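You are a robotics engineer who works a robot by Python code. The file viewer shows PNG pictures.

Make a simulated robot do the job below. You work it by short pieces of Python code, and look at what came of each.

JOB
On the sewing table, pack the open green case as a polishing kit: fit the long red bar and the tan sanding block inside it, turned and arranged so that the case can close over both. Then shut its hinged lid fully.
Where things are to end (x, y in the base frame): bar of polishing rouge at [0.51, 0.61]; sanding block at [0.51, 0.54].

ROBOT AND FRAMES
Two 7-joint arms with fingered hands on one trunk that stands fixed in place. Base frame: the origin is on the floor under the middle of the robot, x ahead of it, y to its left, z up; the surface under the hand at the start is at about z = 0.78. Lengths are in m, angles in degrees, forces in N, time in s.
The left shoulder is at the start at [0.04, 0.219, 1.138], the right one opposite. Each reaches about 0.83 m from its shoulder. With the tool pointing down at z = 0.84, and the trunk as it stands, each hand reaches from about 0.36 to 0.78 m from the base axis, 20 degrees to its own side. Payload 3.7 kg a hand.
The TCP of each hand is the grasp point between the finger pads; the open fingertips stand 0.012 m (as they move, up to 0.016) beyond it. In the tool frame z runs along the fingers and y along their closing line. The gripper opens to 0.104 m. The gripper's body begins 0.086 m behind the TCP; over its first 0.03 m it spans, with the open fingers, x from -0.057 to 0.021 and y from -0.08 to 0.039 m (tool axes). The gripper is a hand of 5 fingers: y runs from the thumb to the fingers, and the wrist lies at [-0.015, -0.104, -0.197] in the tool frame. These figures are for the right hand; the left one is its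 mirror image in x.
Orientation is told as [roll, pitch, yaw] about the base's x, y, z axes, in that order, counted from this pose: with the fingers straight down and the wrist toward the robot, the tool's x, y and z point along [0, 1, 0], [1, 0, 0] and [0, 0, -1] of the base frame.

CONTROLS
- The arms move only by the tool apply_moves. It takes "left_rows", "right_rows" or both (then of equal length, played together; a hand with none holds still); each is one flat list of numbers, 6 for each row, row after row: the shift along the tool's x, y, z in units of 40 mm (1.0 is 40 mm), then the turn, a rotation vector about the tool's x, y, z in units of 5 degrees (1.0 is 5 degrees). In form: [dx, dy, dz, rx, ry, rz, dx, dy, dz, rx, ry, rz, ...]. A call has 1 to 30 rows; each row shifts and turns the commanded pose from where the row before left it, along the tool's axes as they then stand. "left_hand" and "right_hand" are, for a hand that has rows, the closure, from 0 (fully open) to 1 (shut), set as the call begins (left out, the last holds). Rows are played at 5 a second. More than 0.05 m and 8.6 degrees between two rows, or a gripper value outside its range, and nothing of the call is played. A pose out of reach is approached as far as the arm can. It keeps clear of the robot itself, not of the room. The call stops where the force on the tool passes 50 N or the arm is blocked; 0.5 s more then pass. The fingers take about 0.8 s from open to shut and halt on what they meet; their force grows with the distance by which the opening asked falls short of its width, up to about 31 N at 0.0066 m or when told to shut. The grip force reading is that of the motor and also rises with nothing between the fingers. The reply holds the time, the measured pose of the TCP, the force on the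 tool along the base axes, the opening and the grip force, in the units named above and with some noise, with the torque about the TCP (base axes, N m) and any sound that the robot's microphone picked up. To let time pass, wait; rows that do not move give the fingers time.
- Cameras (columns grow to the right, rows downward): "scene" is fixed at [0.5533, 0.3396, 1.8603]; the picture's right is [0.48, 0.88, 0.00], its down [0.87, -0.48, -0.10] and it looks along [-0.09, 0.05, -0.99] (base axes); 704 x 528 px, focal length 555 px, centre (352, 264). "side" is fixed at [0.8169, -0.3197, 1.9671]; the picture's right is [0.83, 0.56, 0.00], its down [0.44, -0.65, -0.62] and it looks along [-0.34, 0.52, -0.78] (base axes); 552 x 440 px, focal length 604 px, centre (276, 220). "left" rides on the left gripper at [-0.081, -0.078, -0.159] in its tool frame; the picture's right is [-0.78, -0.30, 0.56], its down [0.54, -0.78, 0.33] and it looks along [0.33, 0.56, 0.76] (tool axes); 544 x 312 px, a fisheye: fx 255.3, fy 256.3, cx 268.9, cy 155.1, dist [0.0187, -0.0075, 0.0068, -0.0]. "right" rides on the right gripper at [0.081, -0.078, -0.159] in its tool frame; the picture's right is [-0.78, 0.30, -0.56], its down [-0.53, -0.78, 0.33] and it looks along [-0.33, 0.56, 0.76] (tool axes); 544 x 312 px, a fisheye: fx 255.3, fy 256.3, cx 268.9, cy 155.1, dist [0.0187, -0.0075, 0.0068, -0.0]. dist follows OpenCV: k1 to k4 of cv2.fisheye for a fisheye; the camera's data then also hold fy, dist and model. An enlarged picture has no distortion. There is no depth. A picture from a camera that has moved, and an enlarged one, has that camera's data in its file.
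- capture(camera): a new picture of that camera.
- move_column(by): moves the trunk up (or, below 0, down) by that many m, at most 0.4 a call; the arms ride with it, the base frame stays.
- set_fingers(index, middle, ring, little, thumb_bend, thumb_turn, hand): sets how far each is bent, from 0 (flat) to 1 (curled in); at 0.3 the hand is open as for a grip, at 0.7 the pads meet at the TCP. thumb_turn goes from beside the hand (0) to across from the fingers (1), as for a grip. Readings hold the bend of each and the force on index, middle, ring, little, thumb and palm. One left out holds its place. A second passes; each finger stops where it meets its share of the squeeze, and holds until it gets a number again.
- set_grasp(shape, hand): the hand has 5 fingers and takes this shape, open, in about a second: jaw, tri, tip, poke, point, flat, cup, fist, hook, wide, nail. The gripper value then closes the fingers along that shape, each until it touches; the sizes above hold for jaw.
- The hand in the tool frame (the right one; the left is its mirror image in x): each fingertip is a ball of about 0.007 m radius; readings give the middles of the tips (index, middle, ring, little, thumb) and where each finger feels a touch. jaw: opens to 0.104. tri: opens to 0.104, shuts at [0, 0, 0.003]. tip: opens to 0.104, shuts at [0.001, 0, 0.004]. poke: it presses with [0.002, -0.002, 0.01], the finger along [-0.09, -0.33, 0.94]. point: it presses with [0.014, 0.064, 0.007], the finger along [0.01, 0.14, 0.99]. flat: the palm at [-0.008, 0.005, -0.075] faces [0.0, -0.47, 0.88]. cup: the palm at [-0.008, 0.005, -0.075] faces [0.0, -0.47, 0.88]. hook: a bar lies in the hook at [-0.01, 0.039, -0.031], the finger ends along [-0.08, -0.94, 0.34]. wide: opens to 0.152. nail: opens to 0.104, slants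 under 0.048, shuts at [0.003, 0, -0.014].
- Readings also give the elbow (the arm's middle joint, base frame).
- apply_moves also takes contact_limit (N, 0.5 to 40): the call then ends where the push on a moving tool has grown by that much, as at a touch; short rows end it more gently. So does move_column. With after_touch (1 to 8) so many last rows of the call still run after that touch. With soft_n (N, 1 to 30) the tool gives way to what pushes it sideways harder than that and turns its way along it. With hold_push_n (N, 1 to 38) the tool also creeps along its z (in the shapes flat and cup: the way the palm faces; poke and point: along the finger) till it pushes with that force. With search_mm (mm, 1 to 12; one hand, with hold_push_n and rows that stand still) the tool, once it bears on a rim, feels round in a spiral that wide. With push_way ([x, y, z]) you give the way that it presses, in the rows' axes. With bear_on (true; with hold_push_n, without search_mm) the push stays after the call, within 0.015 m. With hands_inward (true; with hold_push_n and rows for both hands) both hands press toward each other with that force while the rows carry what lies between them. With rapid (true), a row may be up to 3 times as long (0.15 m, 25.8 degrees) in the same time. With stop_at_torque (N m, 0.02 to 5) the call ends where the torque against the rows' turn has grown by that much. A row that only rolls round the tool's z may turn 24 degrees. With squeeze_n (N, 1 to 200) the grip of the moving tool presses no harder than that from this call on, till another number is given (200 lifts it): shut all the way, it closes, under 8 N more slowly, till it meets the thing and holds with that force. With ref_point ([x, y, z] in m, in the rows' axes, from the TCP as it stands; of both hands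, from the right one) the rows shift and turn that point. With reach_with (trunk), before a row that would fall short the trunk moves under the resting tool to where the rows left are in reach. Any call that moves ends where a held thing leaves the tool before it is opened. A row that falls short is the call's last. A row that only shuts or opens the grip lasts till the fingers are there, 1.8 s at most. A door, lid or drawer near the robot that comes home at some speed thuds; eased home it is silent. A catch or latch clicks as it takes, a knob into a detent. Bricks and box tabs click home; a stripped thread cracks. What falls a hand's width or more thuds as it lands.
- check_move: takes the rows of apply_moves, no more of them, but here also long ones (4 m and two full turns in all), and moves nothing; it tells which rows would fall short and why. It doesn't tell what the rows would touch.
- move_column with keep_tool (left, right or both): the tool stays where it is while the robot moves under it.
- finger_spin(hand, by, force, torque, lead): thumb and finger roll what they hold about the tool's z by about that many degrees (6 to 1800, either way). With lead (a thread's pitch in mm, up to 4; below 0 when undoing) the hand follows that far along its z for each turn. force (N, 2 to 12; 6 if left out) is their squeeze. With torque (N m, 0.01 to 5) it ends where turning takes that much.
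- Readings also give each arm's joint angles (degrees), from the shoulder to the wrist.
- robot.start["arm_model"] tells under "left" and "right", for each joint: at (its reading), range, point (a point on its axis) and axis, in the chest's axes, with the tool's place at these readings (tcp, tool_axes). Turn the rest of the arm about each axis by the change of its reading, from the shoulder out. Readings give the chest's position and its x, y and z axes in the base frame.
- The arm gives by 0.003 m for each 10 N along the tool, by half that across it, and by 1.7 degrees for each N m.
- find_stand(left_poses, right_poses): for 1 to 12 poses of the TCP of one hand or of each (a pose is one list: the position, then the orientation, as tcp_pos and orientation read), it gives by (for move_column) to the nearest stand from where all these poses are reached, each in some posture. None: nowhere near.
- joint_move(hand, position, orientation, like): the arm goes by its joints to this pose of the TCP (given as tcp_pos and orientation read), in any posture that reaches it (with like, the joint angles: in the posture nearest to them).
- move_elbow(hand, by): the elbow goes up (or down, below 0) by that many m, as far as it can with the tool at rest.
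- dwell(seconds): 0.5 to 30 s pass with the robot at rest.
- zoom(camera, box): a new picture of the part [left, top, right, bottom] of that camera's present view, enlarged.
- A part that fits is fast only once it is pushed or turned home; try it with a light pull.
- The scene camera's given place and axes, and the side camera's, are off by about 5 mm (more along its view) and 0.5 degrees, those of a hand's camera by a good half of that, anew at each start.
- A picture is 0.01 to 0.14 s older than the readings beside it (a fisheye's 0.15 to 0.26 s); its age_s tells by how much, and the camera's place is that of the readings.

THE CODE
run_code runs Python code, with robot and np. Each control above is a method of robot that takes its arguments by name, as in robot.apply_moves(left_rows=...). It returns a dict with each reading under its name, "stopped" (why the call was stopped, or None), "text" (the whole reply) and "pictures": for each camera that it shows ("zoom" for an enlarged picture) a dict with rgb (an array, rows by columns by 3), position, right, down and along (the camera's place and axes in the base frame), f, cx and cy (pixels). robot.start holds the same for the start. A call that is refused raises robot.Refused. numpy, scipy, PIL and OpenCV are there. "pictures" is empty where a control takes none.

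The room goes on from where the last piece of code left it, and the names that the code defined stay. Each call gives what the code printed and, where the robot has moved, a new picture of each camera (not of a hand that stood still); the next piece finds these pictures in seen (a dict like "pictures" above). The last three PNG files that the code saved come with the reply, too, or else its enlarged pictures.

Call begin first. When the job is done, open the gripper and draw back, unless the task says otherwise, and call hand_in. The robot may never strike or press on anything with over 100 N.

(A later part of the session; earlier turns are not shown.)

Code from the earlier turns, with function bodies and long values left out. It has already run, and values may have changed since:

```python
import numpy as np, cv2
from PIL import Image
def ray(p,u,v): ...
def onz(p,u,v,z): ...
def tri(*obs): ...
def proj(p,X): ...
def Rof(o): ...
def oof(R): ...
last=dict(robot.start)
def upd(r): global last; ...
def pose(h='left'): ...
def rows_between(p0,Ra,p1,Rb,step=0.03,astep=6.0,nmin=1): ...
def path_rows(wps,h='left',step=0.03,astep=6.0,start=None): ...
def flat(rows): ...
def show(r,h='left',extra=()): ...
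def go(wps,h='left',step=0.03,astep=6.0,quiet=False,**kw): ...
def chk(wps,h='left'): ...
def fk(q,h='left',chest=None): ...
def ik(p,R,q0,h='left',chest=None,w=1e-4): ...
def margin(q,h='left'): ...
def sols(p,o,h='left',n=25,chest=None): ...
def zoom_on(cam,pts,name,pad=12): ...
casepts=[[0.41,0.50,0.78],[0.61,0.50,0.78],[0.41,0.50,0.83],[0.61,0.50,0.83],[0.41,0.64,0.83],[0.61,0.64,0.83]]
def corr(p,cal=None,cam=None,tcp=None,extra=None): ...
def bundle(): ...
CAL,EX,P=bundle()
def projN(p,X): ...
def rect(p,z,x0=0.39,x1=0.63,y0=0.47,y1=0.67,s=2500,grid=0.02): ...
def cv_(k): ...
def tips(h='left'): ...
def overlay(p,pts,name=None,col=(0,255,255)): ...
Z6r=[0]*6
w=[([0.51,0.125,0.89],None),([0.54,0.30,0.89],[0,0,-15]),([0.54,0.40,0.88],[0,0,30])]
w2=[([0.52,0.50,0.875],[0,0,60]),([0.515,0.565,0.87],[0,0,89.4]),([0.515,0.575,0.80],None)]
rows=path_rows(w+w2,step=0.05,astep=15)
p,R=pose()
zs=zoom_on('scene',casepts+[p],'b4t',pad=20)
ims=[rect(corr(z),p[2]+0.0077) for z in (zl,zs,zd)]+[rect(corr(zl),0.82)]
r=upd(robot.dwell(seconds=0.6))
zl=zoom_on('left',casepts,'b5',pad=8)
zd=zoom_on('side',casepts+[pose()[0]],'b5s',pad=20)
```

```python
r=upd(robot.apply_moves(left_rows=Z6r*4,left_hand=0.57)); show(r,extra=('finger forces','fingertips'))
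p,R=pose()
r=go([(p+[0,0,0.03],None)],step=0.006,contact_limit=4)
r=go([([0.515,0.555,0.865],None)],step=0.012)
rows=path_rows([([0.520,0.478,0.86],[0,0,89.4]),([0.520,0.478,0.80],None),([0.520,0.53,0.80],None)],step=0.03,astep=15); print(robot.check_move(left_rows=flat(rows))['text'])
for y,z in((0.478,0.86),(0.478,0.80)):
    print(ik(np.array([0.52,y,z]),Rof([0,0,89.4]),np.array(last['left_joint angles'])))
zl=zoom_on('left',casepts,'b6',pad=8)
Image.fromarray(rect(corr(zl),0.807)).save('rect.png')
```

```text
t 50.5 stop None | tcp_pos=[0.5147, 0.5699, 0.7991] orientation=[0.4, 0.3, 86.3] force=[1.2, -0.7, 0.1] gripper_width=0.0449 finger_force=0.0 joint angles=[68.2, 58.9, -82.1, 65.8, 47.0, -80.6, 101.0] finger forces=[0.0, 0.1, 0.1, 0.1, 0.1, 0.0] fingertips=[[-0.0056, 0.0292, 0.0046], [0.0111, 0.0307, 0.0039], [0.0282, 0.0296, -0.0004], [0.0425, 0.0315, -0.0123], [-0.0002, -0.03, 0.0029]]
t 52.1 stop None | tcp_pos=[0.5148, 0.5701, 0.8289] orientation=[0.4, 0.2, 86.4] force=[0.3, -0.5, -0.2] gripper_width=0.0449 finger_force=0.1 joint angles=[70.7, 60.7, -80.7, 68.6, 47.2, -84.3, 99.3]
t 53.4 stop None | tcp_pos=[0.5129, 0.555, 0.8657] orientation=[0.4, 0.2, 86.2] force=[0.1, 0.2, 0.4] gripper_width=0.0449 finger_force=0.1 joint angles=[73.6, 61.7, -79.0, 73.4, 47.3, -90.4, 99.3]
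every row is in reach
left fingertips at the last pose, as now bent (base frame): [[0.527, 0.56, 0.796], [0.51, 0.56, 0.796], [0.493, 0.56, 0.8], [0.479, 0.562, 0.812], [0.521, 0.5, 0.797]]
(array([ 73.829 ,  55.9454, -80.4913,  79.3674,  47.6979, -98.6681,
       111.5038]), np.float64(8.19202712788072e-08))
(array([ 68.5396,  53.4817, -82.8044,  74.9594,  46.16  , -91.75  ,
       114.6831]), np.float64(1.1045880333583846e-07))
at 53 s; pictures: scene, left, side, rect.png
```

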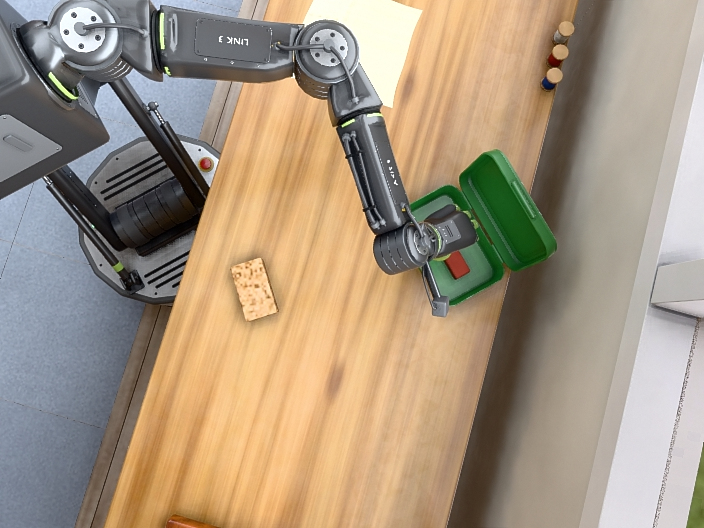

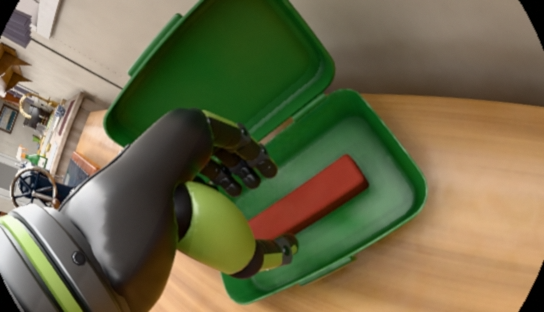

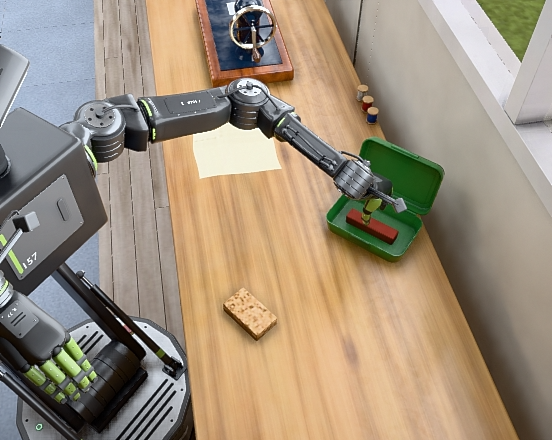

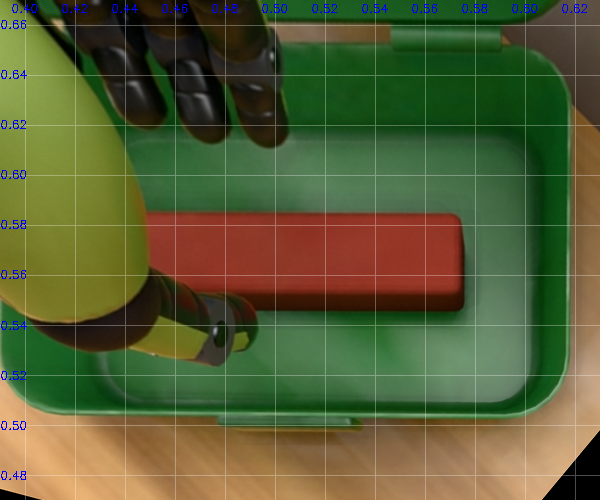

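```python
r=go([([0.522,0.474,0.865],[0,0,89.4])],step=0.015)
r=upd(robot.apply_moves(left_rows=Z6r*3,left_hand=0.0))
r=go([([0.522,0.474,0.825],[0,0,89.4])],step=0.008,contact_limit=3)
if not r['stopped']: r=go([([0.522,0.474,0.7985],[0,0,89.4])],step=0.004,contact_limit=3)
print(tips(),r['left_finger forces'])
if not r['stopped']:
    p,R=pose(); r=go([(p+[0,0.028,0],None)],step=0.003,contact_limit=6); print(r['left_finger forces'],r.get('left_touch'))
zl=zoom_on('left',casepts,'b7',pad=8)
zs=zoom_on('scene',casepts,'b7t',pad=12)
Image.fromarray(np.hstack([rect(corr(zl),0.807),rect(corr(zs),0.82)])).save('rect.png')
```

```text
t 55.1 stop None | tcp_pos=[0.5224, 0.4724, 0.8644] orientation=[0.0, 0.2, 89.7] force=[-1.6, -0.1, -0.2] gripper_width=0.0449 finger_force=0.0 joint angles=[75.0, 55.3, -80.5, 79.6, 48.2, -100.2, 111.9]
t 58.4 stop None | tcp_pos=[0.5225, 0.4748, 0.826] orientation=[-0.1, 0.0, 89.1] force=[-0.2, -1.1, 0.2] gripper_width=0.104 finger_force=0.1 joint angles=[70.8, 54.3, -81.0, 77.6, 46.3, -95.8, 113.4]
t 60.1 stop None | tcp_pos=[0.5219, 0.4745, 0.8007] orientation=[0.0, -0.1, 89.7] force=[0.6, 0.1, 0.8] gripper_width=0.104 finger_force=0.1 joint angles=[68.0, 52.8, -81.2, 75.2, 45.3, -93.2, 114.8]
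[[0.5283 0.5338 0.7977]
 [0.5106 0.5338 0.797 ]
 [0.4938 0.5344 0.8018]
 [0.4788 0.5308 0.82  ]
 [0.5223 0.4151 0.7985]] [0.0, 0.0, 0.0, 0.0, 0.0, 0.0]
t 62.6 stop None | tcp_pos=[0.5235, 0.5026, 0.7999] orientation=[0.0, -0.1, 89.6] force=[0.2, -0.1, -0.3] gripper_width=0.104 finger_force=0.1 joint angles=[68.0, 54.1, -81.7, 71.7, 45.6, -89.6, 111.7]
[0.0, 0.5, 0.0, 0.1, 0.0, 0.0] [None, [0.0115, 0.0736, -0.0121], None, None, None]
at 63 s; pictures: scene, left, side, rect.png
```

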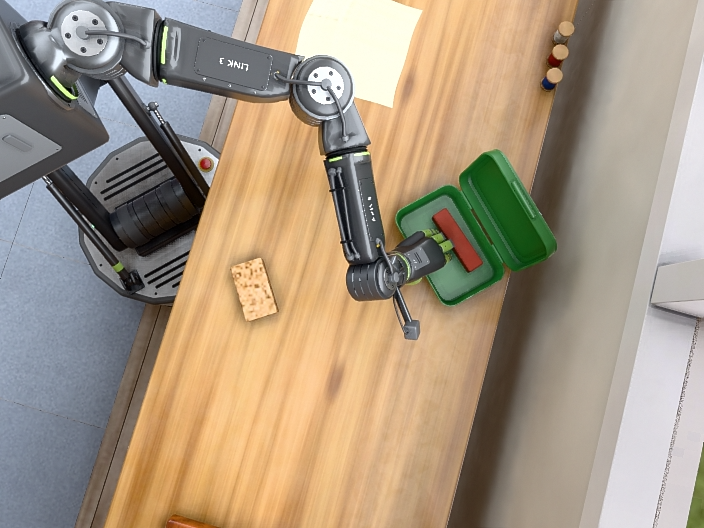

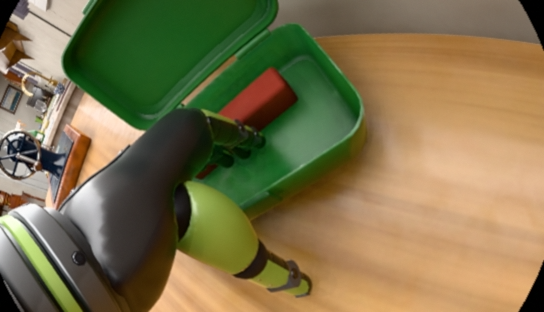

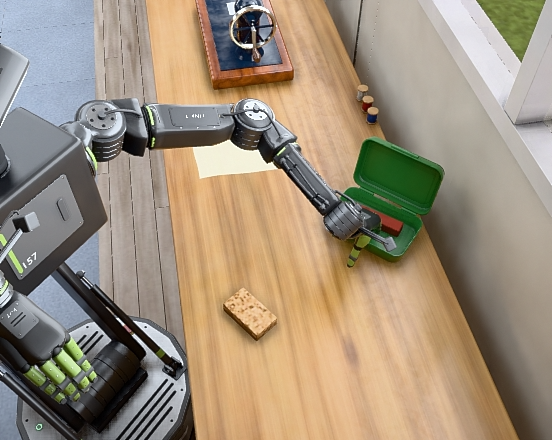

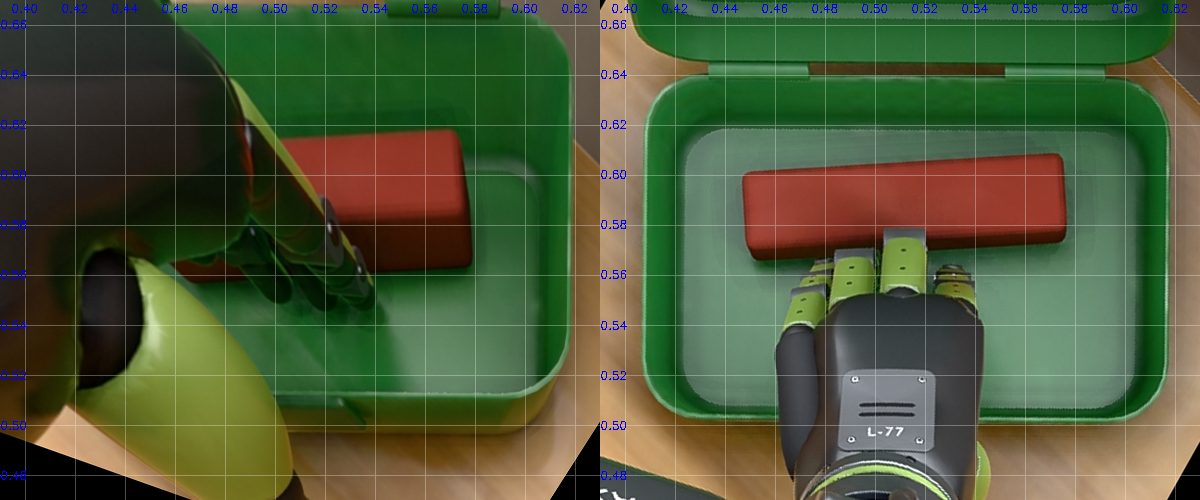

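```python
def shift(d,step=0.003,h='left',**kw):
    p,R=pose(h); return go([(p+np.array(d,float),None)],h=h,step=step,**kw)
shift([0,-0.003,0]); shift([-0.008,0,0]); r=shift([0,0.013,0],step=0.002,contact_limit=5); print(r['left_finger forces'],r.get('left_touch'))
zs=zoom_on('scene',casepts,'b8t',pad=12)
Image.fromarray(np.hstack([rect(corr(zs),0.811)])).save('rect.png')
```

```text
t 63.2 stop None | tcp_pos=[0.5222, 0.4984, 0.7991] orientation=[-0.1, -0.1, 89.7] force=[-0.3, 0.1, -1.1] gripper_width=0.1037 finger_force=0.1 joint angles=[68.0, 54.0, -81.6, 72.0, 45.5, -89.9, 112.1]
t 64.1 stop None | tcp_pos=[0.5147, 0.5006, 0.7996] orientation=[-0.1, -0.1, 89.7] force=[-0.8, 1.0, -0.6] gripper_width=0.1037 finger_force=0.1 joint angles=[67.4, 55.6, -81.4, 74.8, 45.5, -90.5, 113.0]
t 65.9 stop None | tcp_pos=[0.5144, 0.5122, 0.7988] orientation=[-0.1, 0.0, 89.7] force=[-0.2, -0.7, -0.4] gripper_width=0.104 finger_force=0.0 joint angles=[67.3, 56.0, -81.1, 72.9, 45.5, -89.0, 111.2]
[0.0, 0.5, 0.1, 0.0, 0.0, 0.0] [None, [0.0115, 0.0727, -0.0129], None, None, None]
at 66 s; pictures: scene, left, side, rect.png
```

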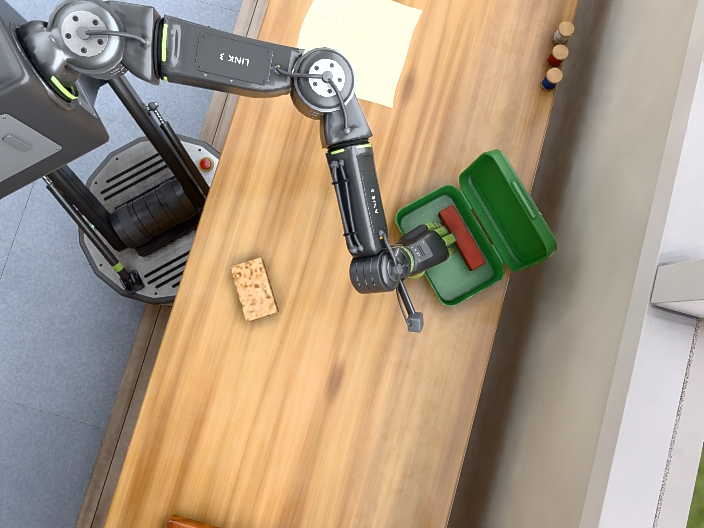

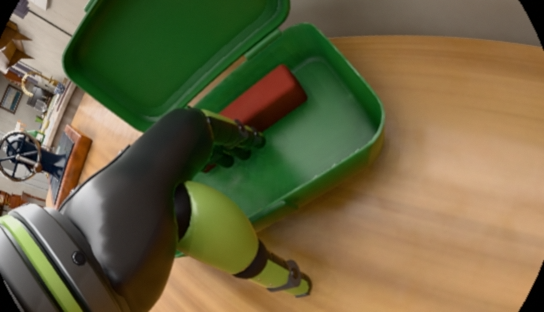

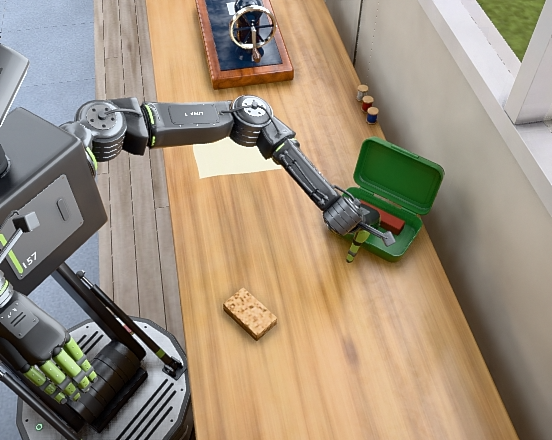

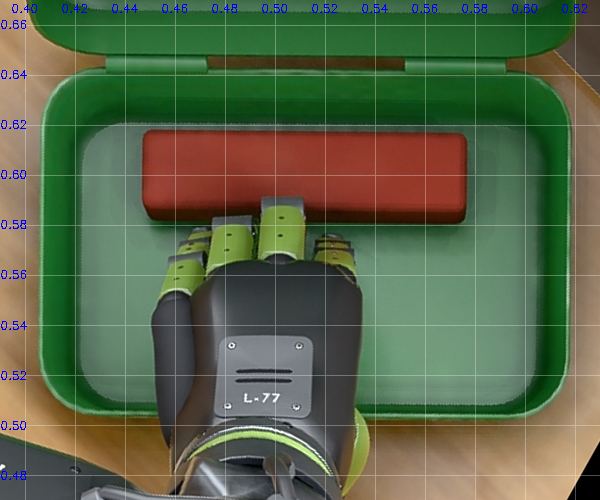

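```python
shift([0,-0.003,0]); r=go([([0.5205,0.509,0.799],None)],step=0.003); r=go([([0.5205,0.5192,0.799],None)],step=0.0015,contact_limit=4); print(r['left_finger forces'],r.get('left_touch'))
r=go([([0.521,0.500,0.801],None)],step=0.005)
r=go([([0.521,0.495,0.86],None)],step=0.01,contact_limit=4)
zs=zoom_on('scene',casepts,'b9t',pad=12)
Image.fromarray(np.hstack([rect(corr(zs),0.811),rect(corr(zs),0.82)])).save('rect.png')
for o in ([0,0,-11.7],):
  for ch in (1.135,1.20):
    print(ik(np.array([0.4025,0.204,0.79]),Rof(o),np.array([75,60,-85,120,70,-60,40.]),chest=np.array([0,0,ch])))
    print(ik(np.array([0.4025,0.204,0.88]),Rof(o),np.array([75,60,-85,120,70,-60,40.]),chest=np.array([0,0,ch])))
```

```text
t 66.4 stop None | tcp_pos=[0.5156, 0.5094, 0.7991] orientation=[-0.1, -0.1, 89.7] force=[0.6, 0.4, 0.2] gripper_width=0.104 finger_force=0.0 joint angles=[67.3, 55.9, -81.0, 73.2, 45.4, -89.4, 111.5]
t 67.2 stop None | tcp_pos=[0.521, 0.51, 0.8001] orientation=[-0.1, 0.0, 89.7] force=[-0.3, 0.1, -0.3] gripper_width=0.104 finger_force=0.0 joint angles=[67.5, 55.0, -80.9, 71.8, 45.3, -89.2, 110.9]
t 68.9 stop None | tcp_pos=[0.5173, 0.5187, 0.7973] orientation=[0.0, -0.1, 89.7] force=[-0.5, 0.2, -0.7] gripper_width=0.1036 finger_force=0.0 joint angles=[67.2, 55.4, -80.8, 70.7, 45.3, -88.0, 110.0]
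[0.0, 0.7, 0.1, 0.1, 0.1, 0.0] [None, [0.0112, 0.073, -0.0133], None, None, None]
t 70.1 stop None | tcp_pos=[0.521, 0.4995, 0.8004] orientation=[-0.1, -0.1, 89.7] force=[-0.1, -0.3, -0.5] gripper_width=0.1036 finger_force=0.0 joint angles=[67.4, 54.2, -80.4, 72.4, 45.0, -90.5, 111.7]
t 72.9 stop None | tcp_pos=[0.5221, 0.4952, 0.8603] orientation=[-0.1, -0.1, 89.7] force=[-0.6, 0.1, -0.4] gripper_width=0.1036 finger_force=0.0 joint angles=[73.9, 56.6, -80.2, 77.5, 47.3, -97.4, 109.6]
(array([ 59.7629,  64.2117, -88.9553, 128.0737,  28.2533, -59.5704,
        68.1138]), np.float64(1.3789957460489447e-07))
(array([ 76.7497,  67.5923, -89.1194, 134.9871,  45.367 , -66.5586,
        64.4082]), np.float64(1.5210296415287863e-08))
(array([ 51.9516,  60.2671, -91.0616, 119.9858,  17.9495, -53.643 ,
        72.1597]), np.float64(1.1526648078237767e-06))
(array([ 64.1764,  65.4128, -89.1096, 130.5327,  32.6464, -61.5776,
        67.1132]), np.float64(2.1473483995859156e-08))
at 73 s; pictures: scene, left, side, rect.png
```

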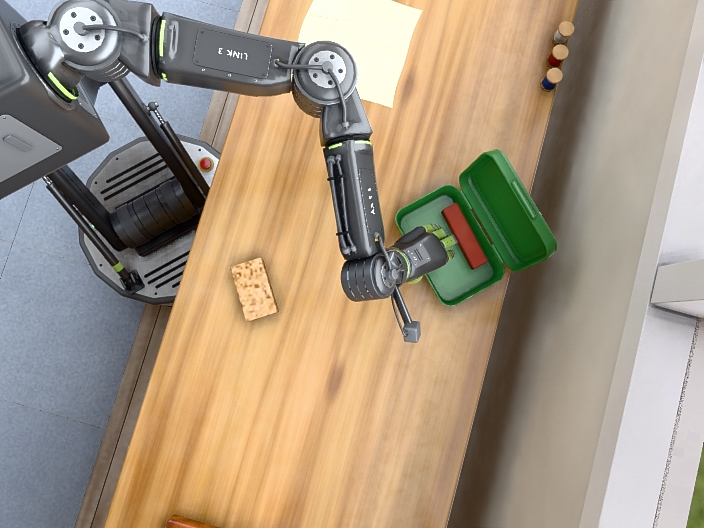

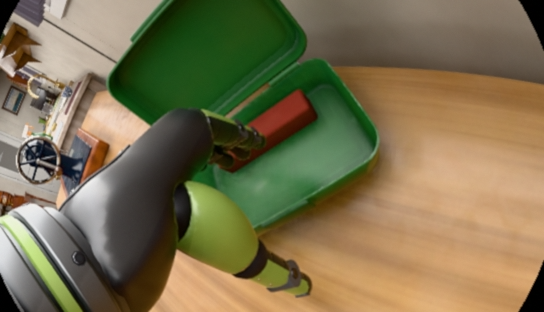

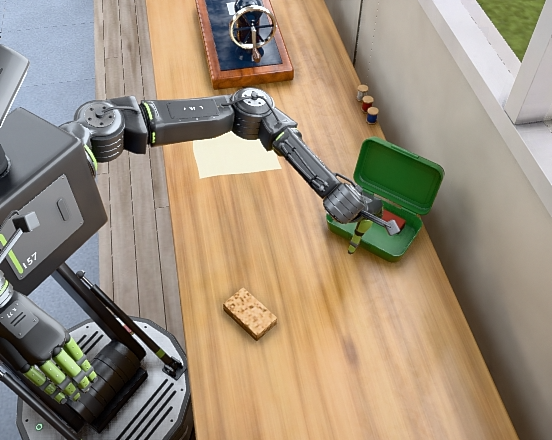

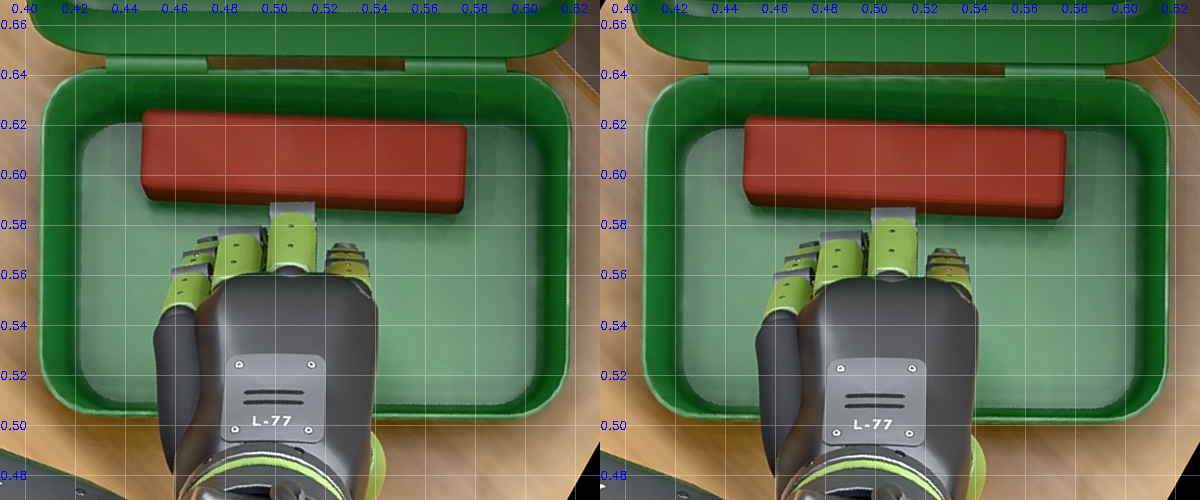

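```python
r=go([([0.554,0.500,0.85],None)],step=0.012)
r=go([([0.554,0.503,0.80],None)],step=0.006,contact_limit=3)
p,R=pose()
if not r['stopped']:
    r=shift([0,0.5195-p[1],0],step=0.002,contact_limit=4); print(r['left_finger forces'],r.get('left_touch'))
shift([0,-0.015,0.001],step=0.005); shift([0,-0.003,0.065],step=0.01,contact_limit=4)
w=[([0.54,0.46,0.89],[0,0,75]),([0.50,0.36,0.89],[0,0,25]),([0.42,0.23,0.87],[0,0,-11.7])]
rows=path_rows(w+[([0.4025,0.204,0.79],None)],step=0.05,astep=15); print(robot.check_move(left_rows=flat(rows))['text'])
r=go(w,step=0.025,astep=6)
r=upd(robot.set_grasp(shape='wide',hand='left')); show(r,extra=('fingertips','bend'))
zs=zoom_on('scene',casepts,'b10t',pad=12)
Image.fromarray(np.hstack([rect(corr(zs),0.811),rect(corr(zs),0.82)])).save('rect.png')
```

```text
t 74.0 stop None | tcp_pos=[0.5547, 0.4996, 0.8495] orientation=[0.0, 0.0, 89.7] force=[-0.3, 0.3, 0.4] gripper_width=0.1036 finger_force=0.1 joint angles=[74.2, 50.4, -80.0, 65.8, 46.0, -93.7, 105.5]
t 76.3 stop None | tcp_pos=[0.5539, 0.5027, 0.8015] orientation=[0.0, 0.0, 89.7] force=[-0.6, 0.3, 0.5] gripper_width=0.1036 finger_force=0.0 joint angles=[69.1, 48.2, -80.0, 61.3, 44.5, -88.1, 107.0]
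t 78.6 stop None | tcp_pos=[0.5531, 0.521, 0.8002] orientation=[-0.1, -0.1, 89.7] force=[0.2, -0.8, -0.4] gripper_width=0.1034 finger_force=0.0 joint angles=[69.0, 48.7, -79.5, 58.8, 44.4, -86.1, 104.6]
[0.0, 0.6, 0.0, 0.0, 0.0, 0.1] [None, [0.0106, 0.0724, -0.0109], None, None, None]
t 79.9 stop None | tcp_pos=[0.5534, 0.506, 0.8009] orientation=[-0.1, -0.2, 89.6] force=[-0.3, 0.2, -0.4] gripper_width=0.1034 finger_force=0.0 joint angles=[69.7, 48.2, -81.1, 60.7, 45.1, -87.3, 106.9]
t 83.0 stop None | tcp_pos=[0.5521, 0.5041, 0.8657] orientation=[0.0, 0.0, 89.6] force=[0.5, -0.6, 0.1] gripper_width=0.1034 finger_force=0.1 joint angles=[75.0, 51.0, -78.4, 66.5, 45.5, -95.4, 104.1]
every row is in reach
left fingertips at the last pose, as now bent (base frame): [[0.461, 0.185, 0.787], [0.464, 0.202, 0.786], [0.467, 0.219, 0.79], [0.469, 0.234, 0.809], [0.345, 0.215, 0.788]]
t 87.3 stop None | tcp_pos=[0.4204, 0.2279, 0.87] orientation=[0.1, -0.1, -11.6] force=[-0.6, 0.0, -0.4] gripper_width=0.1034 finger_force=0.1 joint angles=[72.0, 69.6, -85.9, 130.5, 45.5, -62.3, 59.0]
t 88.2 stop None | tcp_pos=[0.4217, 0.229, 0.8699] orientation=[0.1, -0.1, -11.7] force=[-0.6, -0.2, -0.5] gripper_width=0.1509 finger_force=0.0 joint angles=[72.0, 69.7, -85.8, 130.5, 45.6, -62.2, 58.9] fingertips=[[-0.0063, 0.0824, -0.0144], [0.0108, 0.082, -0.0118], [0.0275, 0.0814, -0.016], [0.0437, 0.0731, -0.032], [-0.0003, -0.0835, -0.0144]] bend=[0.15, 0.17, 0.14, 0.06, 0.0, 1.0]
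at 88 s; pictures: scene, left, side, rect.png
```

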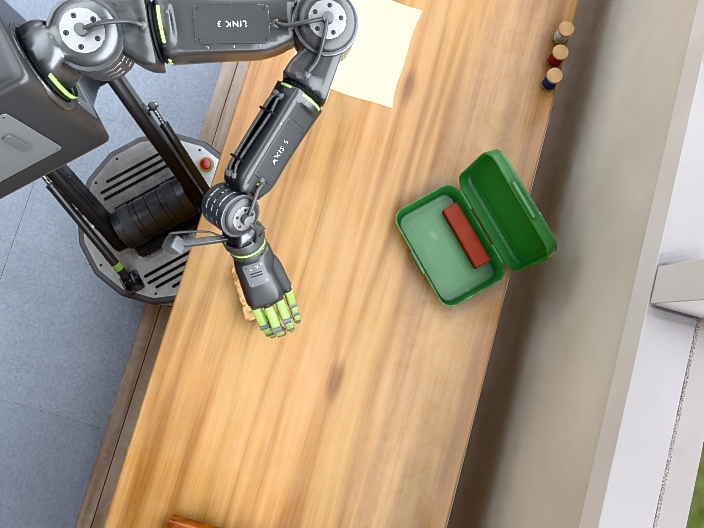

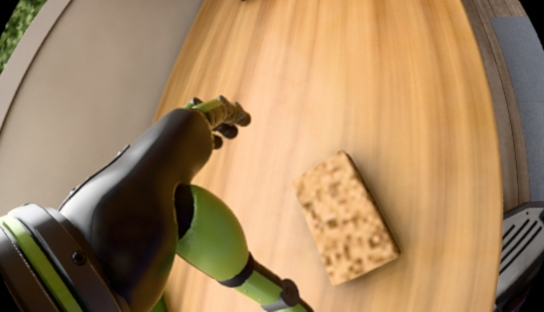

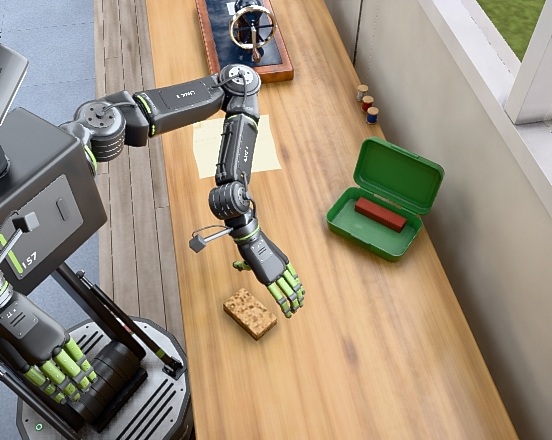

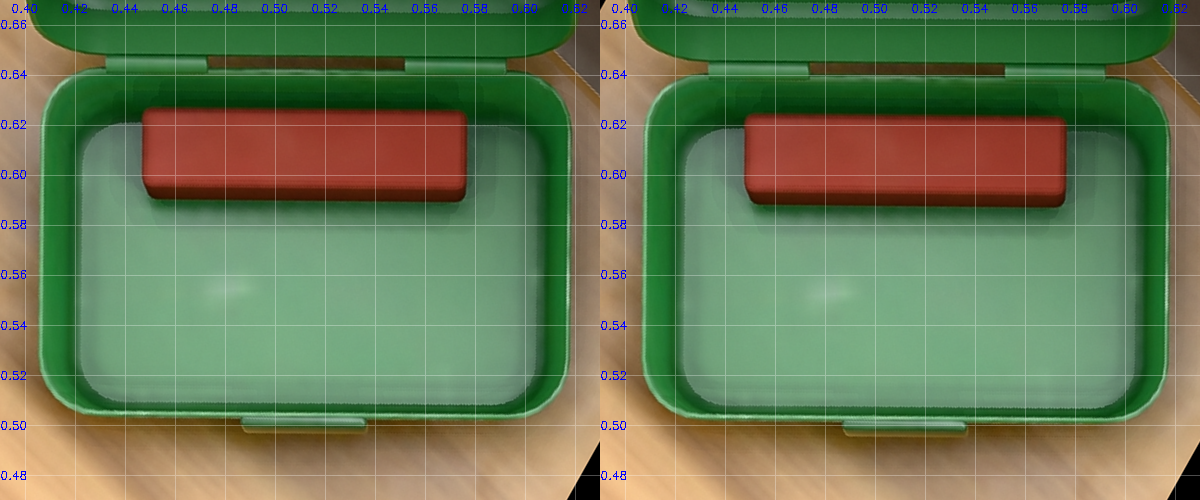

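```python
blkpts=[P[k] for k in 'ABCD']
zl=zoom_on('left',blkpts,'k1',pad=20)
for c in (0.28,0.2,0.13):
    r=upd(robot.apply_moves(left_rows=Z6r*3,left_hand=c)); print(c,r['left_gripper_width'],r['left_fingertips'])
Image.fromarray(np.hstack([rect(corr(zl),0.803,0.30,0.50,0.12,0.29),rect(cv_('Z2'),0.803,0.30,0.50,0.12,0.29)])).save('rect.png')
```

```text
0.28 0.106 [[-0.0057, 0.0569, 0.0033], [0.012, 0.0618, 0.0019], [0.0269, 0.0625, -0.0016], [0.0411, 0.0578, -0.02], [-0.0002, -0.0625, 0.0003]]
0.2 0.1162 [[-0.0058, 0.0641, 0.0016], [0.0113, 0.0679, -0.0013], [0.0278, 0.0685, -0.0053], [0.042, 0.061, -0.0223], [0.0002, -0.068, -0.0028]]
0.13 0.1253 [[-0.0062, 0.0724, -0.0038], [0.0108, 0.0729, -0.0054], [0.0282, 0.0743, -0.0088], [0.0434, 0.0696, -0.0288], [0.0001, -0.0741, -0.0067]]
at 98 s; pictures: scene, left, side, rect.png
```

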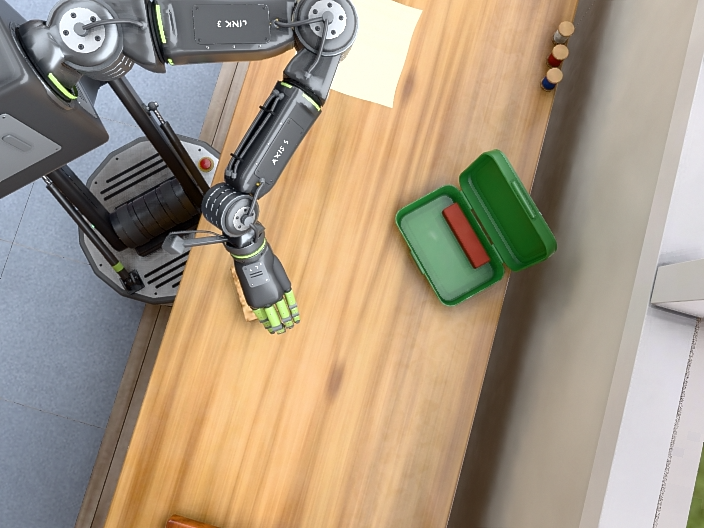

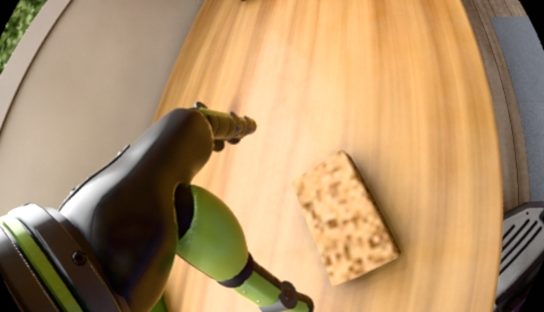

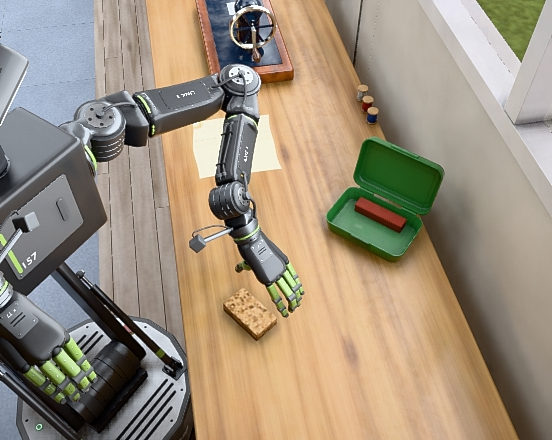

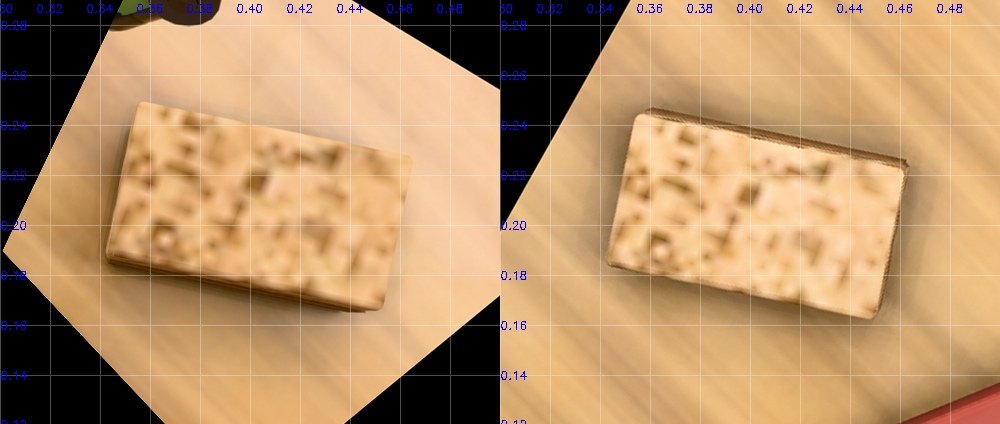

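```python
yb=-11.7; Rb=Rof([0,0,yb]); tb=np.array([0.4022,0.2045,0])-Rb[:,0]*0.004
r=go([(np.r_[tb[:2],0.83],[0,0,yb])],step=0.012,left_hand=0.08)
r=go([(np.r_[tb[:2],0.7935],[0,0,yb])],step=0.005,contact_limit=3); print(r['left_gripper_width'],r['left_finger forces'],tips())
if not r['stopped']:
    r=upd(robot.apply_moves(left_rows=Z6r*6,left_hand=1.0,squeeze_n=10)); show(r,extra=('finger forces','fingertips','bend','touch'))
    pk=pose()
zl=zoom_on('left',blkpts,'k2',pad=25)
zd=zoom_on('side',blkpts+[pose()[0]+[0,0,0.08]],'k2s',pad=20)
```

```text
t 101.7 stop None | tcp_pos=[0.4009, 0.2016, 0.8308] orientation=[0.1, -0.1, -11.7] force=[-0.2, -0.3, 0.1] gripper_width=0.1402 finger_force=0.0 joint angles=[65.2, 65.1, -88.2, 132.4, 33.9, -64.2, 67.4]
t 103.7 stop None | tcp_pos=[0.4036, 0.2002, 0.7914] orientation=[0.1, -0.1, -11.7] force=[0.7, -0.1, -0.4] gripper_width=0.1402 finger_force=0.0 joint angles=[60.0, 63.2, -89.8, 128.4, 27.1, -60.7, 69.4]
0.1402 [0.0, 0.0, 0.0, 0.0, 0.0, 0.0] [[0.4766 0.1791 0.8005]
 [0.4815 0.1955 0.7999]
 [0.4846 0.2122 0.8022]
 [0.4829 0.2284 0.8225]
 [0.3272 0.2156 0.8001]]
t 106.1 stop None | tcp_pos=[0.4018, 0.2004, 0.7915] orientation=[0.1, 0.1, -11.7] force=[-0.4, -0.4, 2.5] gripper_width=0.1121 finger_force=9.6 joint angles=[60.2, 63.2, -89.7, 128.5, 27.6, -60.9, 69.2] finger forces=[5.3, 4.4, 3.6, 0.1, 13.9, 0.0] fingertips=[[-0.0059, 0.0632, 0.0004], [0.0112, 0.0589, 0.0044], [0.028, 0.0583, -0.0001], [0.0423, 0.0539, -0.0162], [-0.0014, -0.0625, -0.0003]] bend=[0.29, 0.3, 0.31, 0.34, 0.38, 0.96] touch=[[-0.0074, 0.0535, -0.0168], [0.0111, 0.0533, 0.0042], [0.0282, 0.0545, 0.0002], None, [-0.002, -0.0564, -0.017]]
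at 106 s; pictures: scene, left, side, 134_zoom.png, 136_zoom.png
```

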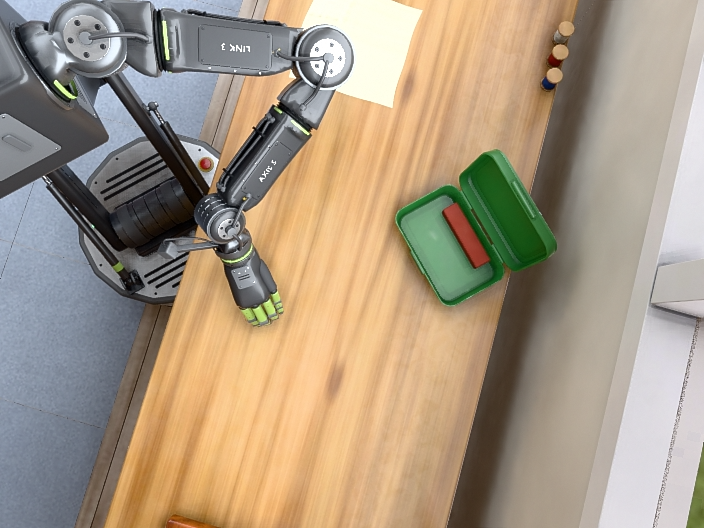

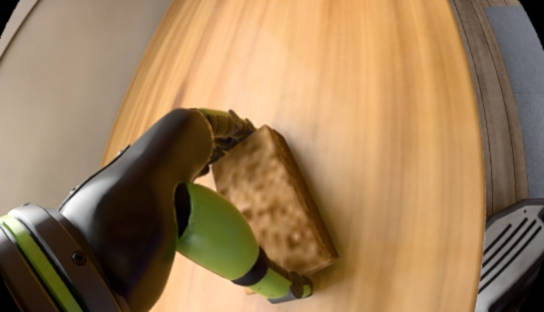

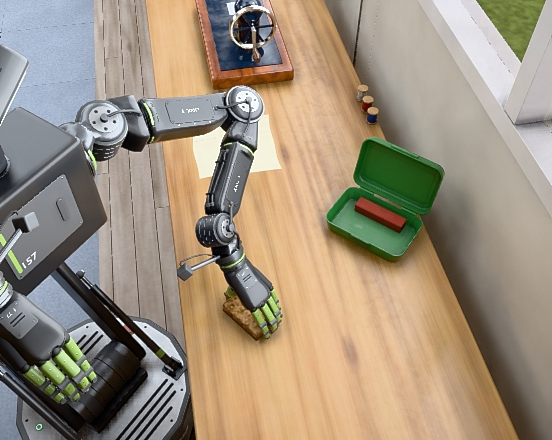

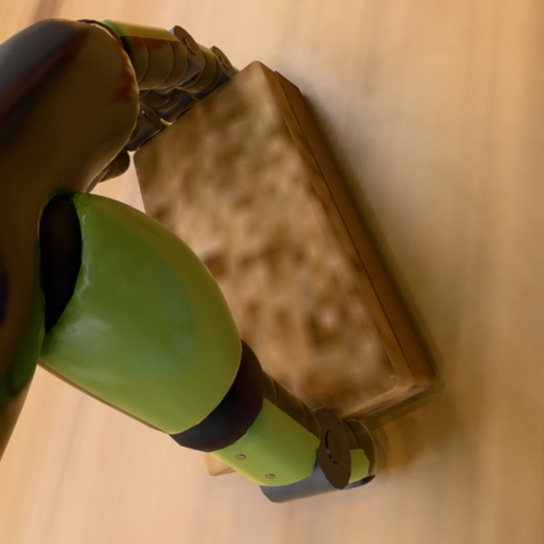

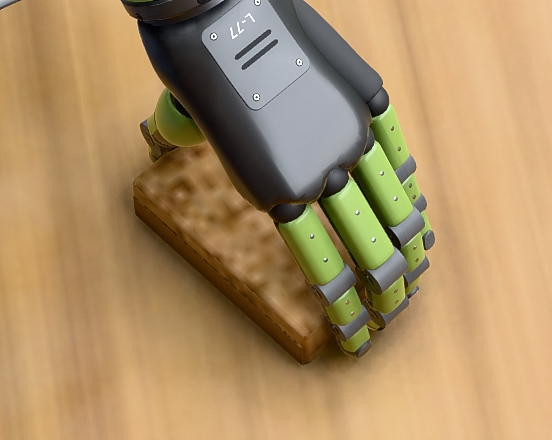

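```python
r=shift([0,0,0.012],step=0.003); print(r['left_finger forces'],r.get('left_touch'))
r=shift([0.005,0.005,0.04],step=0.008)
r=upd(robot.dwell(seconds=1)); show(r,extra=('finger forces','fingertips','touch','moment'))
zl=zoom_on('left',[q+[0,0,0.052] for q in blkpts],'k3',pad=25)
zd=zoom_on('side',blkpts+[pose()[0]+[0,0,0.08]],'k3s',pad=20)
```

```text
t 107.2 stop None | tcp_pos=[0.4025, 0.1992, 0.8055] orientation=[0.0, 0.1, -11.7] force=[0.7, -0.8, -0.7] gripper_width=0.1135 finger_force=10.6 joint angles=[61.4, 63.7, -88.9, 129.6, 29.7, -61.8, 68.3]
[5.0, 5.0, 4.4, 0.0, 15.6, 0.1] [[-0.0084, 0.0549, -0.017], [0.0117, 0.0535, 0.0044], [0.0268, 0.054, -0.0003], None, [-0.0012, -0.0548, -0.0164]]
t 108.8 stop None | tcp_pos=[0.4056, 0.2049, 0.8458] orientation=[0.0, 0.1, -11.7] force=[0.6, 0.7, -0.6] gripper_width=0.1137 finger_force=10.1 joint angles=[68.8, 66.2, -88.0, 132.5, 38.4, -64.3, 65.3]
t 109.8 stop None | tcp_pos=[0.4056, 0.2049, 0.8454] orientation=[0.0, 0.1, -11.7] force=[0.4, -1.1, -1.2] gripper_width=0.1137 finger_force=10.1 joint angles=[68.7, 66.1, -88.0, 132.4, 38.4, -64.3, 65.3] finger forces=[4.8, 5.1, 4.4, 0.0, 15.0, 0.0] fingertips=[[-0.006, 0.0636, 0.0], [0.0112, 0.0589, 0.0044], [0.0274, 0.0588, 0.0007], [0.0423, 0.0539, -0.0162], [-0.0009, -0.0609, 0.0002]] touch=[[-0.0081, 0.0543, -0.0171], [0.0101, 0.0539, 0.0048], [0.0272, 0.0541, 0.0007], None, [-0.0012, -0.056, -0.0159]] moment=[-0.04, 0.0, 0.03]
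at 110 s; pictures: scene, left, side, 142_zoom.png, 144_zoom.png
```

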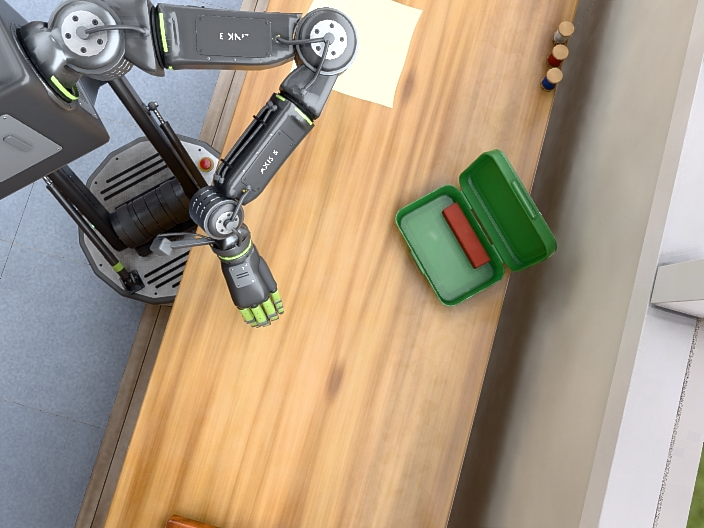

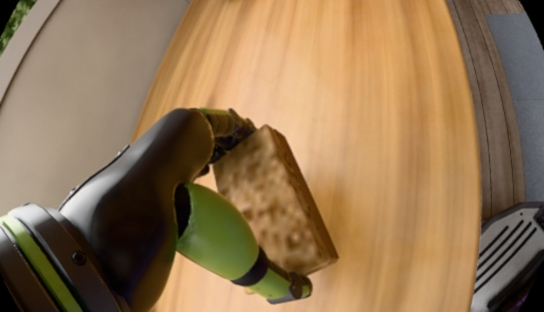

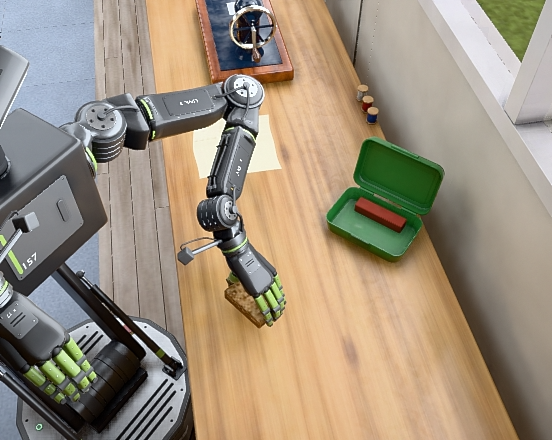

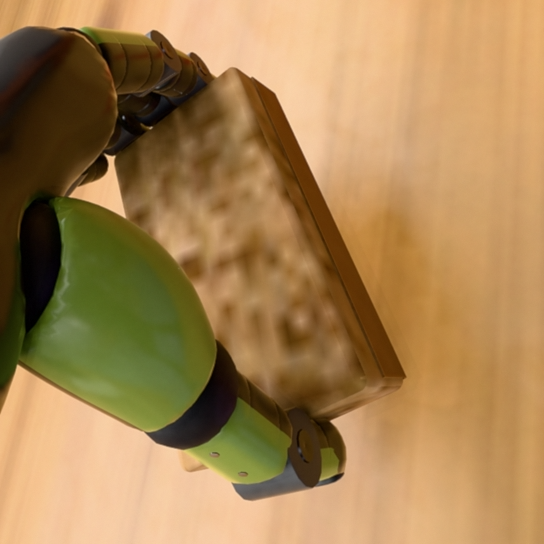

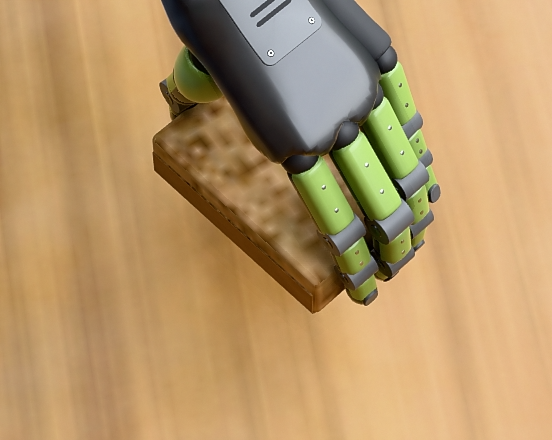

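```python
w=[([0.44,0.28,0.875],[0,0,-10]),([0.49,0.46,0.875],[0,0,-3]),([0.5115,0.538,0.86],[0,0,-0.6])]
rows=path_rows(w+[([0.5115,0.538,0.79],None)],step=0.05,astep=15); print(robot.check_move(left_rows=flat(rows))['text'])
r=go(w,step=0.018); print(r['left_finger forces'],r.get('left_touch'))
r=go([([0.5115,0.538,0.842],[0,0,-0.6])],step=0.005,contact_limit=3)
p,R=pose()
zl=zoom_on('left',casepts,'k4',pad=8)
zs=zoom_on('scene',casepts+[p],'k4t',pad=20)
zd=zoom_on('side',casepts+[p],'k4s',pad=20)
ims=[rect(corr(z),p[2]+0.0165) for z in (zl,zs,zd)]+[rect(corr(zl),0.82)]
Image.fromarray(np.vstack([np.hstack(ims[:2]),np.hstack(ims[2:])])).save('rect.png')
```

```text
every row is in reach
left fingertips at the last pose, as now bent (base frame): [[0.575, 0.53, 0.789], [0.571, 0.548, 0.785], [0.572, 0.564, 0.789], [0.567, 0.579, 0.806], [0.451, 0.538, 0.789]]
t 114.6 stop None | tcp_pos=[0.5129, 0.5373, 0.8582] orientation=[-0.1, -0.2, -0.6] force=[0.5, 1.2, -0.4] gripper_width=0.1102 finger_force=10.1 joint angles=[67.5, 78.0, -78.3, 76.6, 89.9, -41.6, -3.2]
[6.9, 5.6, 4.0, 0.1, 17.0, 0.0] [[-0.0081, 0.0541, -0.0159], [0.0095, 0.0537, 0.0047], [0.0265, 0.0542, 0.0005], None, [-0.0022, -0.0555, -0.0162]]
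t 116.5 stop None | tcp_pos=[0.5108, 0.5389, 0.844] orientation=[0.1, 0.3, -0.5] force=[0.2, 0.0, -0.3] gripper_width=0.1102 finger_force=9.7 joint angles=[65.8, 77.4, -78.8, 75.8, 90.0, -40.0, -3.5]
at 117 s; pictures: scene, left, side, rect.png
```

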